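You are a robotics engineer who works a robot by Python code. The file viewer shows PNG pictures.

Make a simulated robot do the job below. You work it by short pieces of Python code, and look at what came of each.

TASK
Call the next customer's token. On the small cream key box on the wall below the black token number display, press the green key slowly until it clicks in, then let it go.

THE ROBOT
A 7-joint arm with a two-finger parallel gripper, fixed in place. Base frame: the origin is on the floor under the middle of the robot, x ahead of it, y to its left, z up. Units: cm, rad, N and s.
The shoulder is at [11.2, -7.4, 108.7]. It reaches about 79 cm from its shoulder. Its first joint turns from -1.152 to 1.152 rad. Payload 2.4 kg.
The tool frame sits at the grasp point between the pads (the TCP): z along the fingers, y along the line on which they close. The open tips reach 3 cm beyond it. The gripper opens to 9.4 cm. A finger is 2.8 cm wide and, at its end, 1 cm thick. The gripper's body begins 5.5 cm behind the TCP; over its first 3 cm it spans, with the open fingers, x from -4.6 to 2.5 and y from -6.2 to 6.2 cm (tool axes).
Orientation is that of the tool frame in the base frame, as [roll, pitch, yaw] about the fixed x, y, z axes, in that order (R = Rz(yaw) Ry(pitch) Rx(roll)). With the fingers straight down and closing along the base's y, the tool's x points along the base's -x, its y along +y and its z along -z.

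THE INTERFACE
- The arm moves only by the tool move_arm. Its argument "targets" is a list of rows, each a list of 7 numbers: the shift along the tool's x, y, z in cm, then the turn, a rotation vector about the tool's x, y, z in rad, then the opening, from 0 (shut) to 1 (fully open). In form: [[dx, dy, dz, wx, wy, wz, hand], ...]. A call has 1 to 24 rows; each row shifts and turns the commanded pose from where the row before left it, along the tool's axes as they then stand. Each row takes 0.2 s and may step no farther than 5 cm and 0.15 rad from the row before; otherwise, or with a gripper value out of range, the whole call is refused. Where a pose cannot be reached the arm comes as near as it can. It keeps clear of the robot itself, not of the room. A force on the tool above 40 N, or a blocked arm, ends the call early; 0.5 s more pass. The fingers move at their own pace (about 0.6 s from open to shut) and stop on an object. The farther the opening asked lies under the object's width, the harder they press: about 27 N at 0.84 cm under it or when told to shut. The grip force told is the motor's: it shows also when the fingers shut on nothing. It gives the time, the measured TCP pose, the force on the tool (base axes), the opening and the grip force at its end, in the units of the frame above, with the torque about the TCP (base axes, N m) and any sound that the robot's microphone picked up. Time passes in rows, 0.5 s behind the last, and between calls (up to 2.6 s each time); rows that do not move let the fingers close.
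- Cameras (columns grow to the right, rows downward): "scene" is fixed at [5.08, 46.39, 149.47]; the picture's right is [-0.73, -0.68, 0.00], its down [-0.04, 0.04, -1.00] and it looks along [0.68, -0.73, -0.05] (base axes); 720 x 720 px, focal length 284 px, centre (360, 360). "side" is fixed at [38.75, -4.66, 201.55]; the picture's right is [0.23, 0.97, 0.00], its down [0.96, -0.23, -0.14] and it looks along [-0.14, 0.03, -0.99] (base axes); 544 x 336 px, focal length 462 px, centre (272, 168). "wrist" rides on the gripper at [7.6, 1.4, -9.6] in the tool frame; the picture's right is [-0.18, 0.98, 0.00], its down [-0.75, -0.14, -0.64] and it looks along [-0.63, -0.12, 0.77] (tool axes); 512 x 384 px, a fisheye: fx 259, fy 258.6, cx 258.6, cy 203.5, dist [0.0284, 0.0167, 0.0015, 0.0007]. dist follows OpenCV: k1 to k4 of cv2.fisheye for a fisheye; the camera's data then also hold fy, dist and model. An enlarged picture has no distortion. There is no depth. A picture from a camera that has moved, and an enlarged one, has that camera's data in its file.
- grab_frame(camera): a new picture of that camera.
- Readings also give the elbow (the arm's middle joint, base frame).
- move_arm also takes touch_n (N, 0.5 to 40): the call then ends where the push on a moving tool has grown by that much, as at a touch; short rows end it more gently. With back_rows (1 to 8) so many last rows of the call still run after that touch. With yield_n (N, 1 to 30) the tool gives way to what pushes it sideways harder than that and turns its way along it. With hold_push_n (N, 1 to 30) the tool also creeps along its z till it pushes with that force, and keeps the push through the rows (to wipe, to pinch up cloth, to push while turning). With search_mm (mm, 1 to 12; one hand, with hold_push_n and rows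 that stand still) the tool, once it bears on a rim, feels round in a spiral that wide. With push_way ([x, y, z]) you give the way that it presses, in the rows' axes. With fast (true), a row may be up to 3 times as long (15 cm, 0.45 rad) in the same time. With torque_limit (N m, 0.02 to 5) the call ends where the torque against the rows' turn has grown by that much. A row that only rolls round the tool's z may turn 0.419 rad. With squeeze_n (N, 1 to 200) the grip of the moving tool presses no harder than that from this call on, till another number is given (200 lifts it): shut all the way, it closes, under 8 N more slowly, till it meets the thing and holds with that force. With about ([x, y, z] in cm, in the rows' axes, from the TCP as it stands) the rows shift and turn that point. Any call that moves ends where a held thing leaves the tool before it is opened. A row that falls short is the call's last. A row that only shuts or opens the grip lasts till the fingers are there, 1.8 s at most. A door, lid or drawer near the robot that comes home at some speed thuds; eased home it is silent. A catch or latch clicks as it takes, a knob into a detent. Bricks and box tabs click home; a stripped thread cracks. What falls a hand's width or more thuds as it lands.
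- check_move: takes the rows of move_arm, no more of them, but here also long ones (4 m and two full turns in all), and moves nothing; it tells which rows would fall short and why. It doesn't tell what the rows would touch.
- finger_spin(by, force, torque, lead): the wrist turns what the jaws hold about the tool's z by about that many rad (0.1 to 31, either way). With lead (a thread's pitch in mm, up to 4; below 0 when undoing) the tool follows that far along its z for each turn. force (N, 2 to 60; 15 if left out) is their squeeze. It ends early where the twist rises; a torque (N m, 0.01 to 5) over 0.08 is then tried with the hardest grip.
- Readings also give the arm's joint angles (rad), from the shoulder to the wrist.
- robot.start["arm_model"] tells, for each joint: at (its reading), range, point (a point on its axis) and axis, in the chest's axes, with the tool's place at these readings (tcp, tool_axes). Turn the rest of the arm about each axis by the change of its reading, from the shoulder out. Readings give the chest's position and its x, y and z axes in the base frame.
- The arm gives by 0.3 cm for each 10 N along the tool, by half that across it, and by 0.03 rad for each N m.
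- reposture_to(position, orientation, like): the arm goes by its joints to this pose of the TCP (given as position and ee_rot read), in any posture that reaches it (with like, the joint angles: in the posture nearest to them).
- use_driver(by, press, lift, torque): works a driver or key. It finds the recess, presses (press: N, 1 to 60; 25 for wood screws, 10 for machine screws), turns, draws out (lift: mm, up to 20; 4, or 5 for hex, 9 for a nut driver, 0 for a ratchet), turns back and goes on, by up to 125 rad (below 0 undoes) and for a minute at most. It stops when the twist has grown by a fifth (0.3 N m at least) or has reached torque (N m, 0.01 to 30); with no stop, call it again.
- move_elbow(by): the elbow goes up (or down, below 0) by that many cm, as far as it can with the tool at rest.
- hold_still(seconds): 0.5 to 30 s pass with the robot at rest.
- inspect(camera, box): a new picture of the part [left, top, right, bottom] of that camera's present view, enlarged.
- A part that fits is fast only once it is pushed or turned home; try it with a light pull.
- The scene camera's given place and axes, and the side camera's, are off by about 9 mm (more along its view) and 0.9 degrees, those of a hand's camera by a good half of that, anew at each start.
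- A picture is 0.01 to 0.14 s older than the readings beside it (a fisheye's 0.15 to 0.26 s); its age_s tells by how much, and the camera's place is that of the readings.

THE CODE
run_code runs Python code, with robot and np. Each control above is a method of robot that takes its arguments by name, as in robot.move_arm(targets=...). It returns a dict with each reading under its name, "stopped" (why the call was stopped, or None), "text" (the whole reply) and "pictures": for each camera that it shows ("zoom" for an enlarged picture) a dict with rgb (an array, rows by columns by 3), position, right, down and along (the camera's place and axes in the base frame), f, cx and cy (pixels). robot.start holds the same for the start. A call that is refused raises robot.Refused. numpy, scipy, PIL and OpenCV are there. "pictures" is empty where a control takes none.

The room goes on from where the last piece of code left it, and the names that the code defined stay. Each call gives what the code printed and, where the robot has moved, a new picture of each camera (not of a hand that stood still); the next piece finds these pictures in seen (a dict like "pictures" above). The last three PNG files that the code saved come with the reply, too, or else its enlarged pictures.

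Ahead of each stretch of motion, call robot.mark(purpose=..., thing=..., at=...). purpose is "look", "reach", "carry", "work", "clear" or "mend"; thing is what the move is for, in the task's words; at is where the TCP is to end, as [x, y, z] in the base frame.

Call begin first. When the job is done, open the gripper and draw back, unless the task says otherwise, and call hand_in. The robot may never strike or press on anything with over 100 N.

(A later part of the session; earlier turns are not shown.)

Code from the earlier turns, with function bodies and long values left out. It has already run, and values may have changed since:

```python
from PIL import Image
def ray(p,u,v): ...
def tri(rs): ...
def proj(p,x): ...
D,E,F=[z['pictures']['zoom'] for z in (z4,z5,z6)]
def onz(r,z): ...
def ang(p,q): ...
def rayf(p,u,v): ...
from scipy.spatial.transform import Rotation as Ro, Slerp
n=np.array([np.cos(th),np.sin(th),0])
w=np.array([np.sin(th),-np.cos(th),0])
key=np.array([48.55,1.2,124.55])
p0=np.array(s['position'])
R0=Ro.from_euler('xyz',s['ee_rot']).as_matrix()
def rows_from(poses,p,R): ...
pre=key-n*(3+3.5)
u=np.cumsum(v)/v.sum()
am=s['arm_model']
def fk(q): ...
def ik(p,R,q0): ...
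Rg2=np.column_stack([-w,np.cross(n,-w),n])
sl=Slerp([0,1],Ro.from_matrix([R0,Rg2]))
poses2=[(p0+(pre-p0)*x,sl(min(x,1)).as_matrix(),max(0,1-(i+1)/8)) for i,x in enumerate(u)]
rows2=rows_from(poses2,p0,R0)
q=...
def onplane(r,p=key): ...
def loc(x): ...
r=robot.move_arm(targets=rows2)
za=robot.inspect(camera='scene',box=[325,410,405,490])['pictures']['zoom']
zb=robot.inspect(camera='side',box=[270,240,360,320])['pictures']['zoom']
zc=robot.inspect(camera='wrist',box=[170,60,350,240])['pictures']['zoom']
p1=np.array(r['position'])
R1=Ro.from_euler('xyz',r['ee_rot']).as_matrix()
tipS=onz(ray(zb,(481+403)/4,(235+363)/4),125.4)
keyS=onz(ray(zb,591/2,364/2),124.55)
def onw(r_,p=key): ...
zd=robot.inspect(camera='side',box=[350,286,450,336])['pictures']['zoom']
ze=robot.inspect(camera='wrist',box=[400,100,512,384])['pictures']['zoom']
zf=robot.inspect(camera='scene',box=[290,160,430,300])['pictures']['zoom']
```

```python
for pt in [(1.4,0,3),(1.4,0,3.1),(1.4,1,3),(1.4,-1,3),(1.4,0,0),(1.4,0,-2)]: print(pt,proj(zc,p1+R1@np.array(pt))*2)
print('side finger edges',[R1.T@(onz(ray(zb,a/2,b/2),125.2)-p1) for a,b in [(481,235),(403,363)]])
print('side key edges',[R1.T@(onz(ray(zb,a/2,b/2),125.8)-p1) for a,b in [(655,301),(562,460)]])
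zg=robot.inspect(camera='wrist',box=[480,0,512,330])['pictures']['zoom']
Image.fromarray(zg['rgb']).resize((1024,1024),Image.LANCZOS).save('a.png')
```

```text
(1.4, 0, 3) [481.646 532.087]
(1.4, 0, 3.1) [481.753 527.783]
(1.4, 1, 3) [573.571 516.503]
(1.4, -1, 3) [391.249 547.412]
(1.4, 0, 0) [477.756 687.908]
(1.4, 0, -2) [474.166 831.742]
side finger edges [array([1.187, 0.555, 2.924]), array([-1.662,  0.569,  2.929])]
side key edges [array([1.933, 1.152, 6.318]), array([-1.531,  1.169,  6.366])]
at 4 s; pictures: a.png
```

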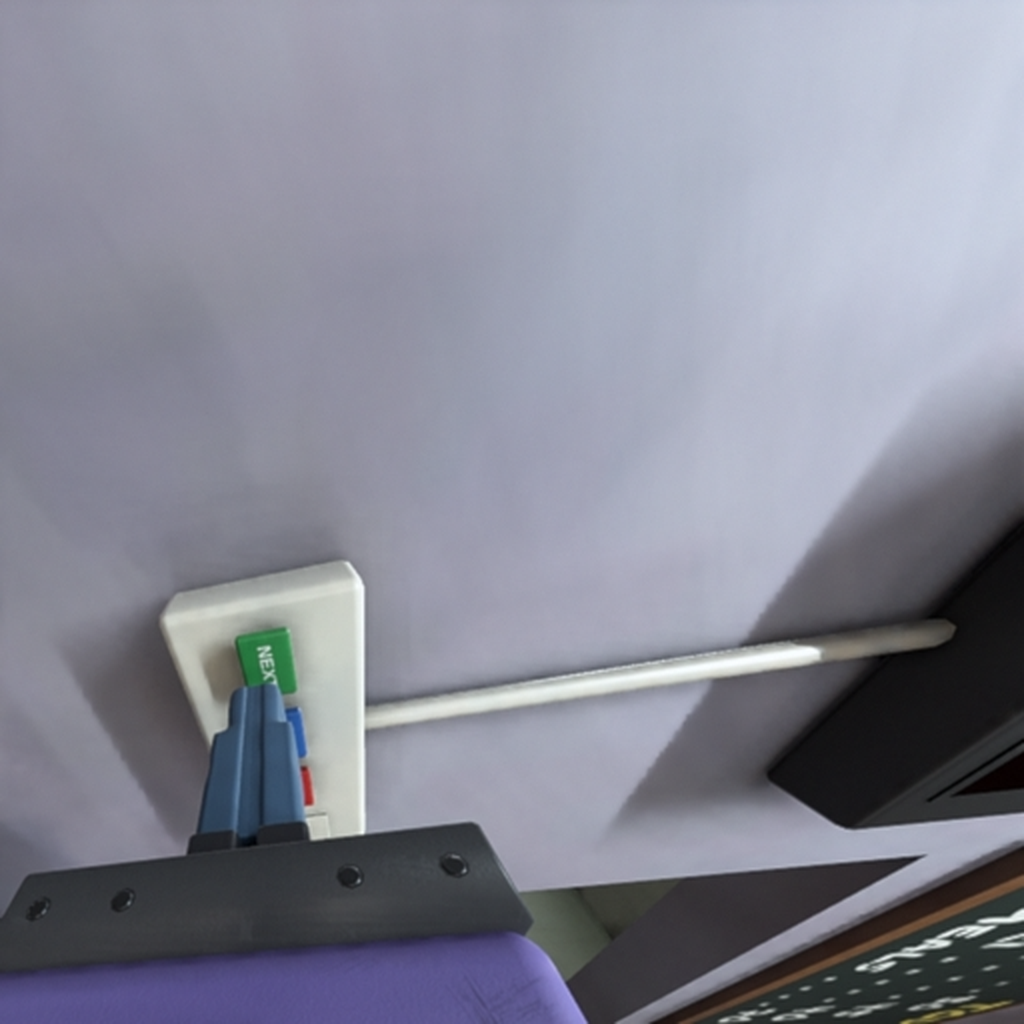

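```python
app=[0.35,0.5,0.5,0.5,0.45,0.3]
rows=[[0.4*d/2.6,0.2*d/2.6,d,0,0,0,0] for d in app]+[[0,0,0.18,0,0,0,0]]+[[0,0,0.1,0,0,0,0]]*14
back=[[0,0,-d,0,0,0,0] for d in (0.3,0.6,0.7)]
robot.mark(purpose='work',thing='green key on the cream key box',at=[float(x) for x in p1+R1@np.array([0.4,0.2,3.55])])
r2=robot.move_arm(targets=rows+back,touch_n=10,back_rows=3)
print(r2['text']);print(R1.T@(np.array(r2['position'])-p1))
za2=robot.inspect(camera='scene',box=[325,410,405,490])['pictures']['zoom']
zb2=robot.inspect(camera='side',box=[270,240,360,320])['pictures']['zoom']
for nm,p,k in zip('ab',(za2,zb2),(1,2)):
    im=Image.fromarray(p['rgb']);im.resize((im.width*k,im.height*k),Image.LANCZOS).save(nm+'.png')
```

```text
time_s: 9.3
position: [45.1, -1.63, 124.67]
ee_rot: [1.573, -0.003, 2.341]
contact_force: [-0.7, 0.7, -1.0]
wrist_torque: [0.0, 0.03, -0.01]
grip_width: 0.0
grip_force: 20.6
joint angles: [0.616, -0.248, -0.091, 2.417, 1.876, 1.26, -0.801]
elbow: [10.85, -7.76, 141.19]
joints allow a turn about the tool's z of: [3.84, -2.094]
a touch in row 19; it went on from row 22
chest position: [0.07, -0.02, 112.06]
chest axes: [[1.0, 0.0, 0.0], [0.0, 1.0, 0.0], [0.0, 0.0, 1.0]]
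heard: click
[0.342 0.029 1.89 ]
at 9 s; pictures: scene, wrist, side, a.png, b.png
```

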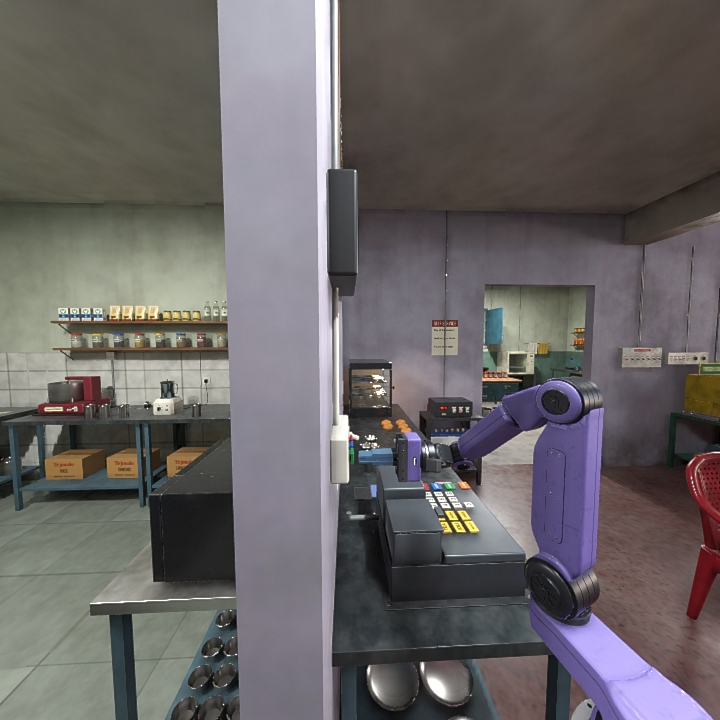

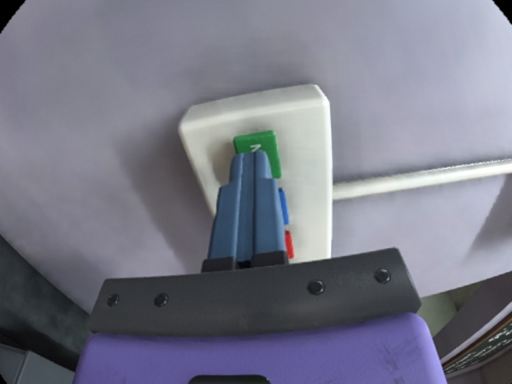

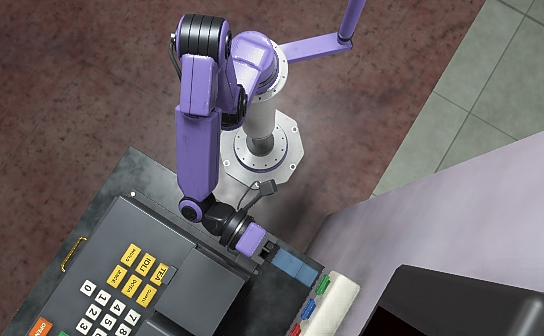

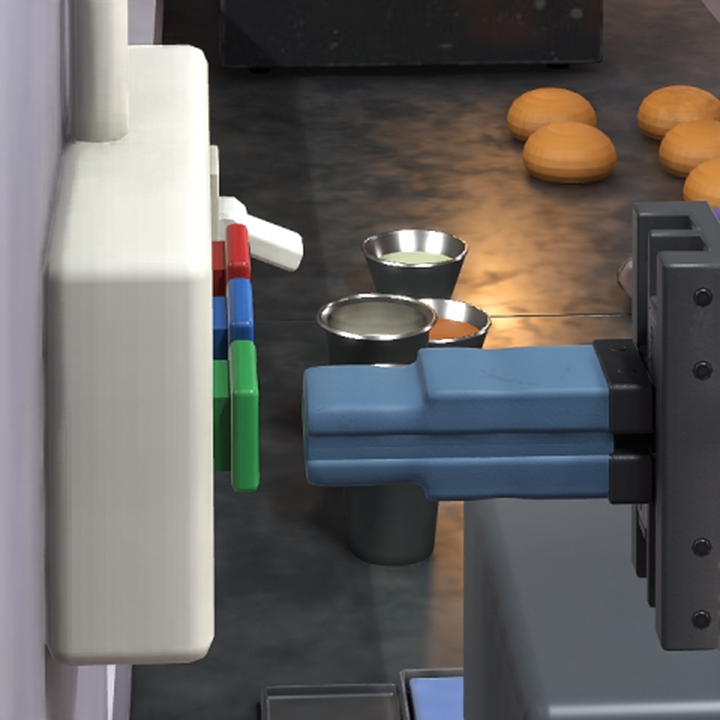

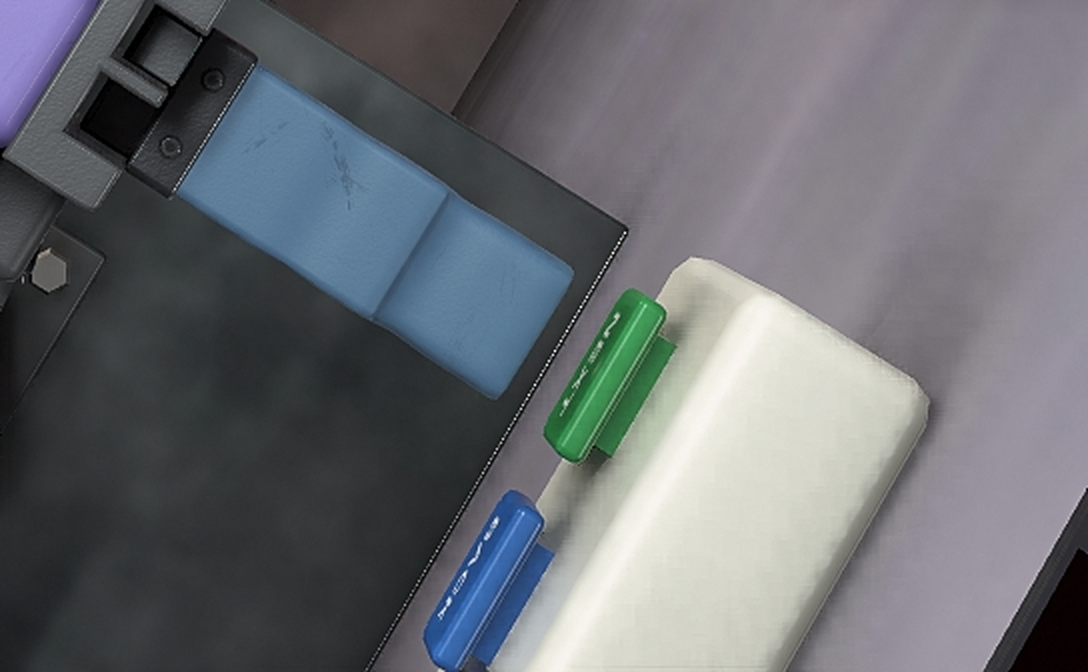

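```python
p2=np.array(r2['position'])
ds=[0.8,1.6,2,2,1.6,0.8];hs=[0,0.25,0.5,0.75,1,1]
rows=[[0,0,-d,0,0,0,h] for d,h in zip(ds,hs)]
c=robot.check_move(targets=rows)['text'];print(c)
if 'every row is in reach' in c:
    robot.mark(purpose='clear',thing='green key on the cream key box',at=[float(x) for x in p2-n*sum(ds)])
    r3=robot.move_arm(targets=rows);print(r3['text'])
    Image.fromarray(robot.inspect(camera='scene',box=[325,410,405,490])['pictures']['zoom']['rgb']).save('a.png')
    Image.fromarray(robot.inspect(camera='wrist',box=[170,40,370,240])['pictures']['zoom']['rgb']).save('b.png')
```

```text
every row is in reach
time_s: 10.9
position: [38.74, -7.69, 124.71]
ee_rot: [1.571, -0.004, 2.341]
contact_force: [0.9, 0.2, 0.3]
wrist_torque: [0.02, -0.03, 0.01]
grip_width: 9.36
grip_force: 0.1
joint angles: [0.846, -0.209, -0.162, 2.484, 1.682, 1.449, -0.752]
elbow: [7.27, -8.68, 141.3]
joints allow a turn about the tool's z of: [3.665, -2.269]
chest position: [0.07, -0.02, 112.06]
chest axes: [[1.0, 0.0, 0.0], [0.0, 1.0, 0.0], [0.0, 0.0, 1.0]]
at 11 s; pictures: scene, wrist, side, a.png, b.png
```

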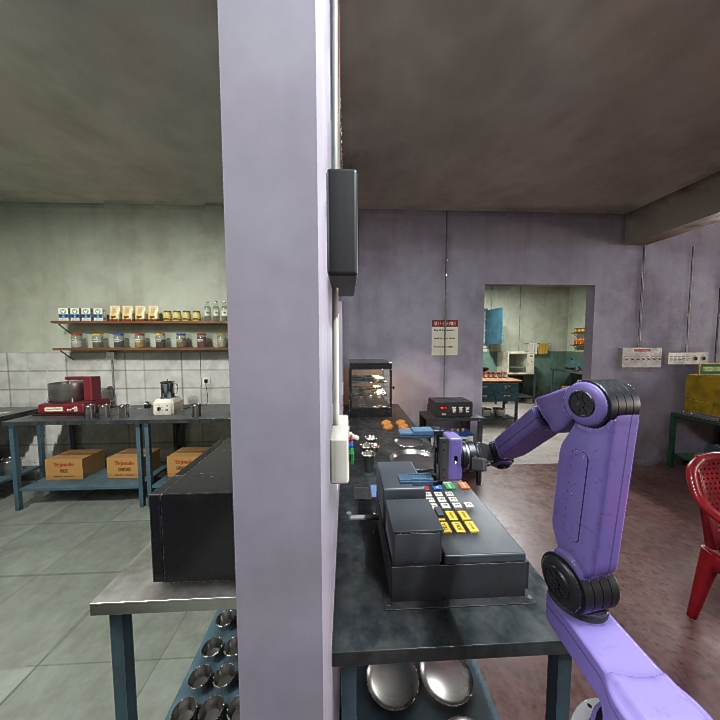

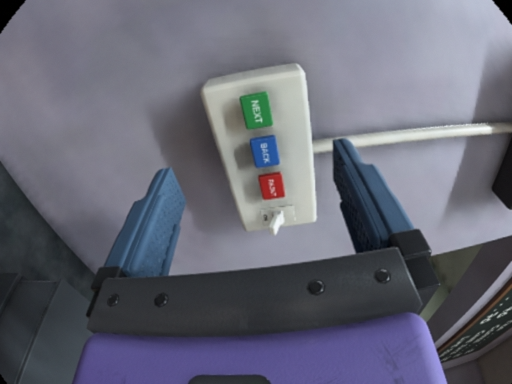

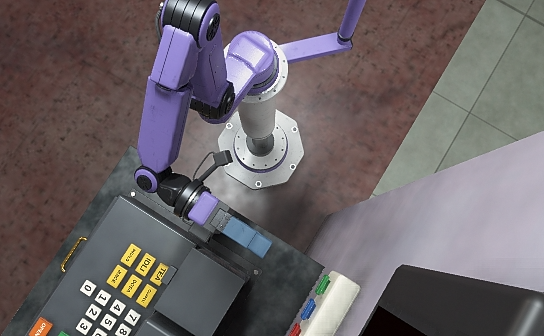

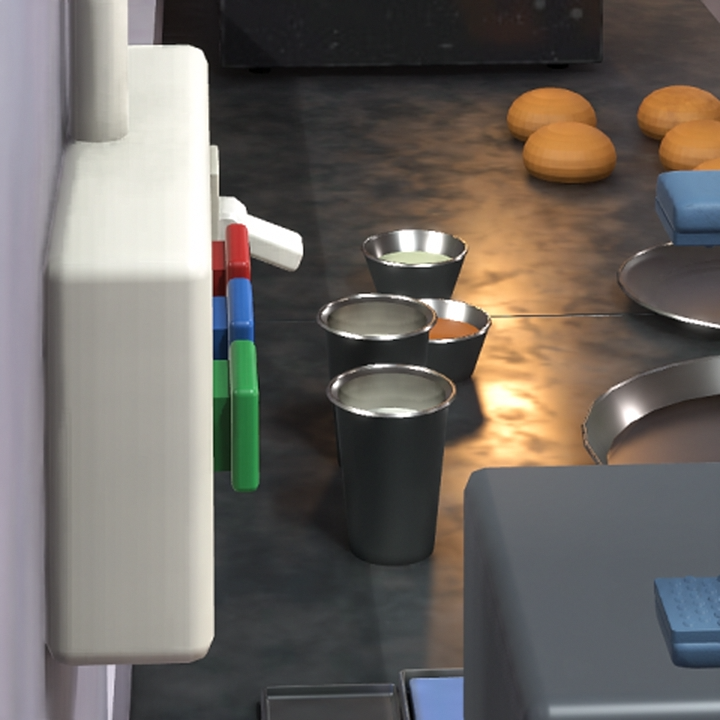

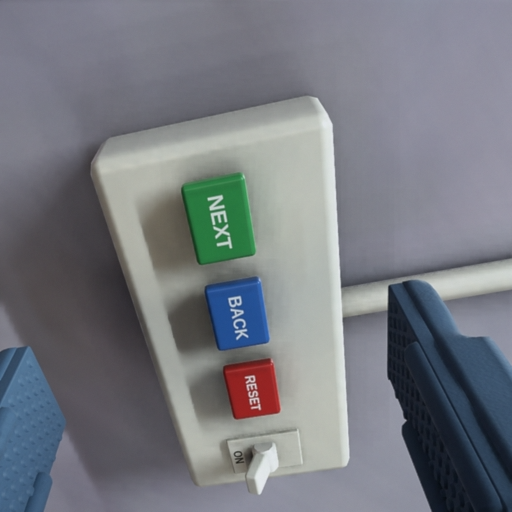

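Request:
hand_in()

```text
Handed in.
```

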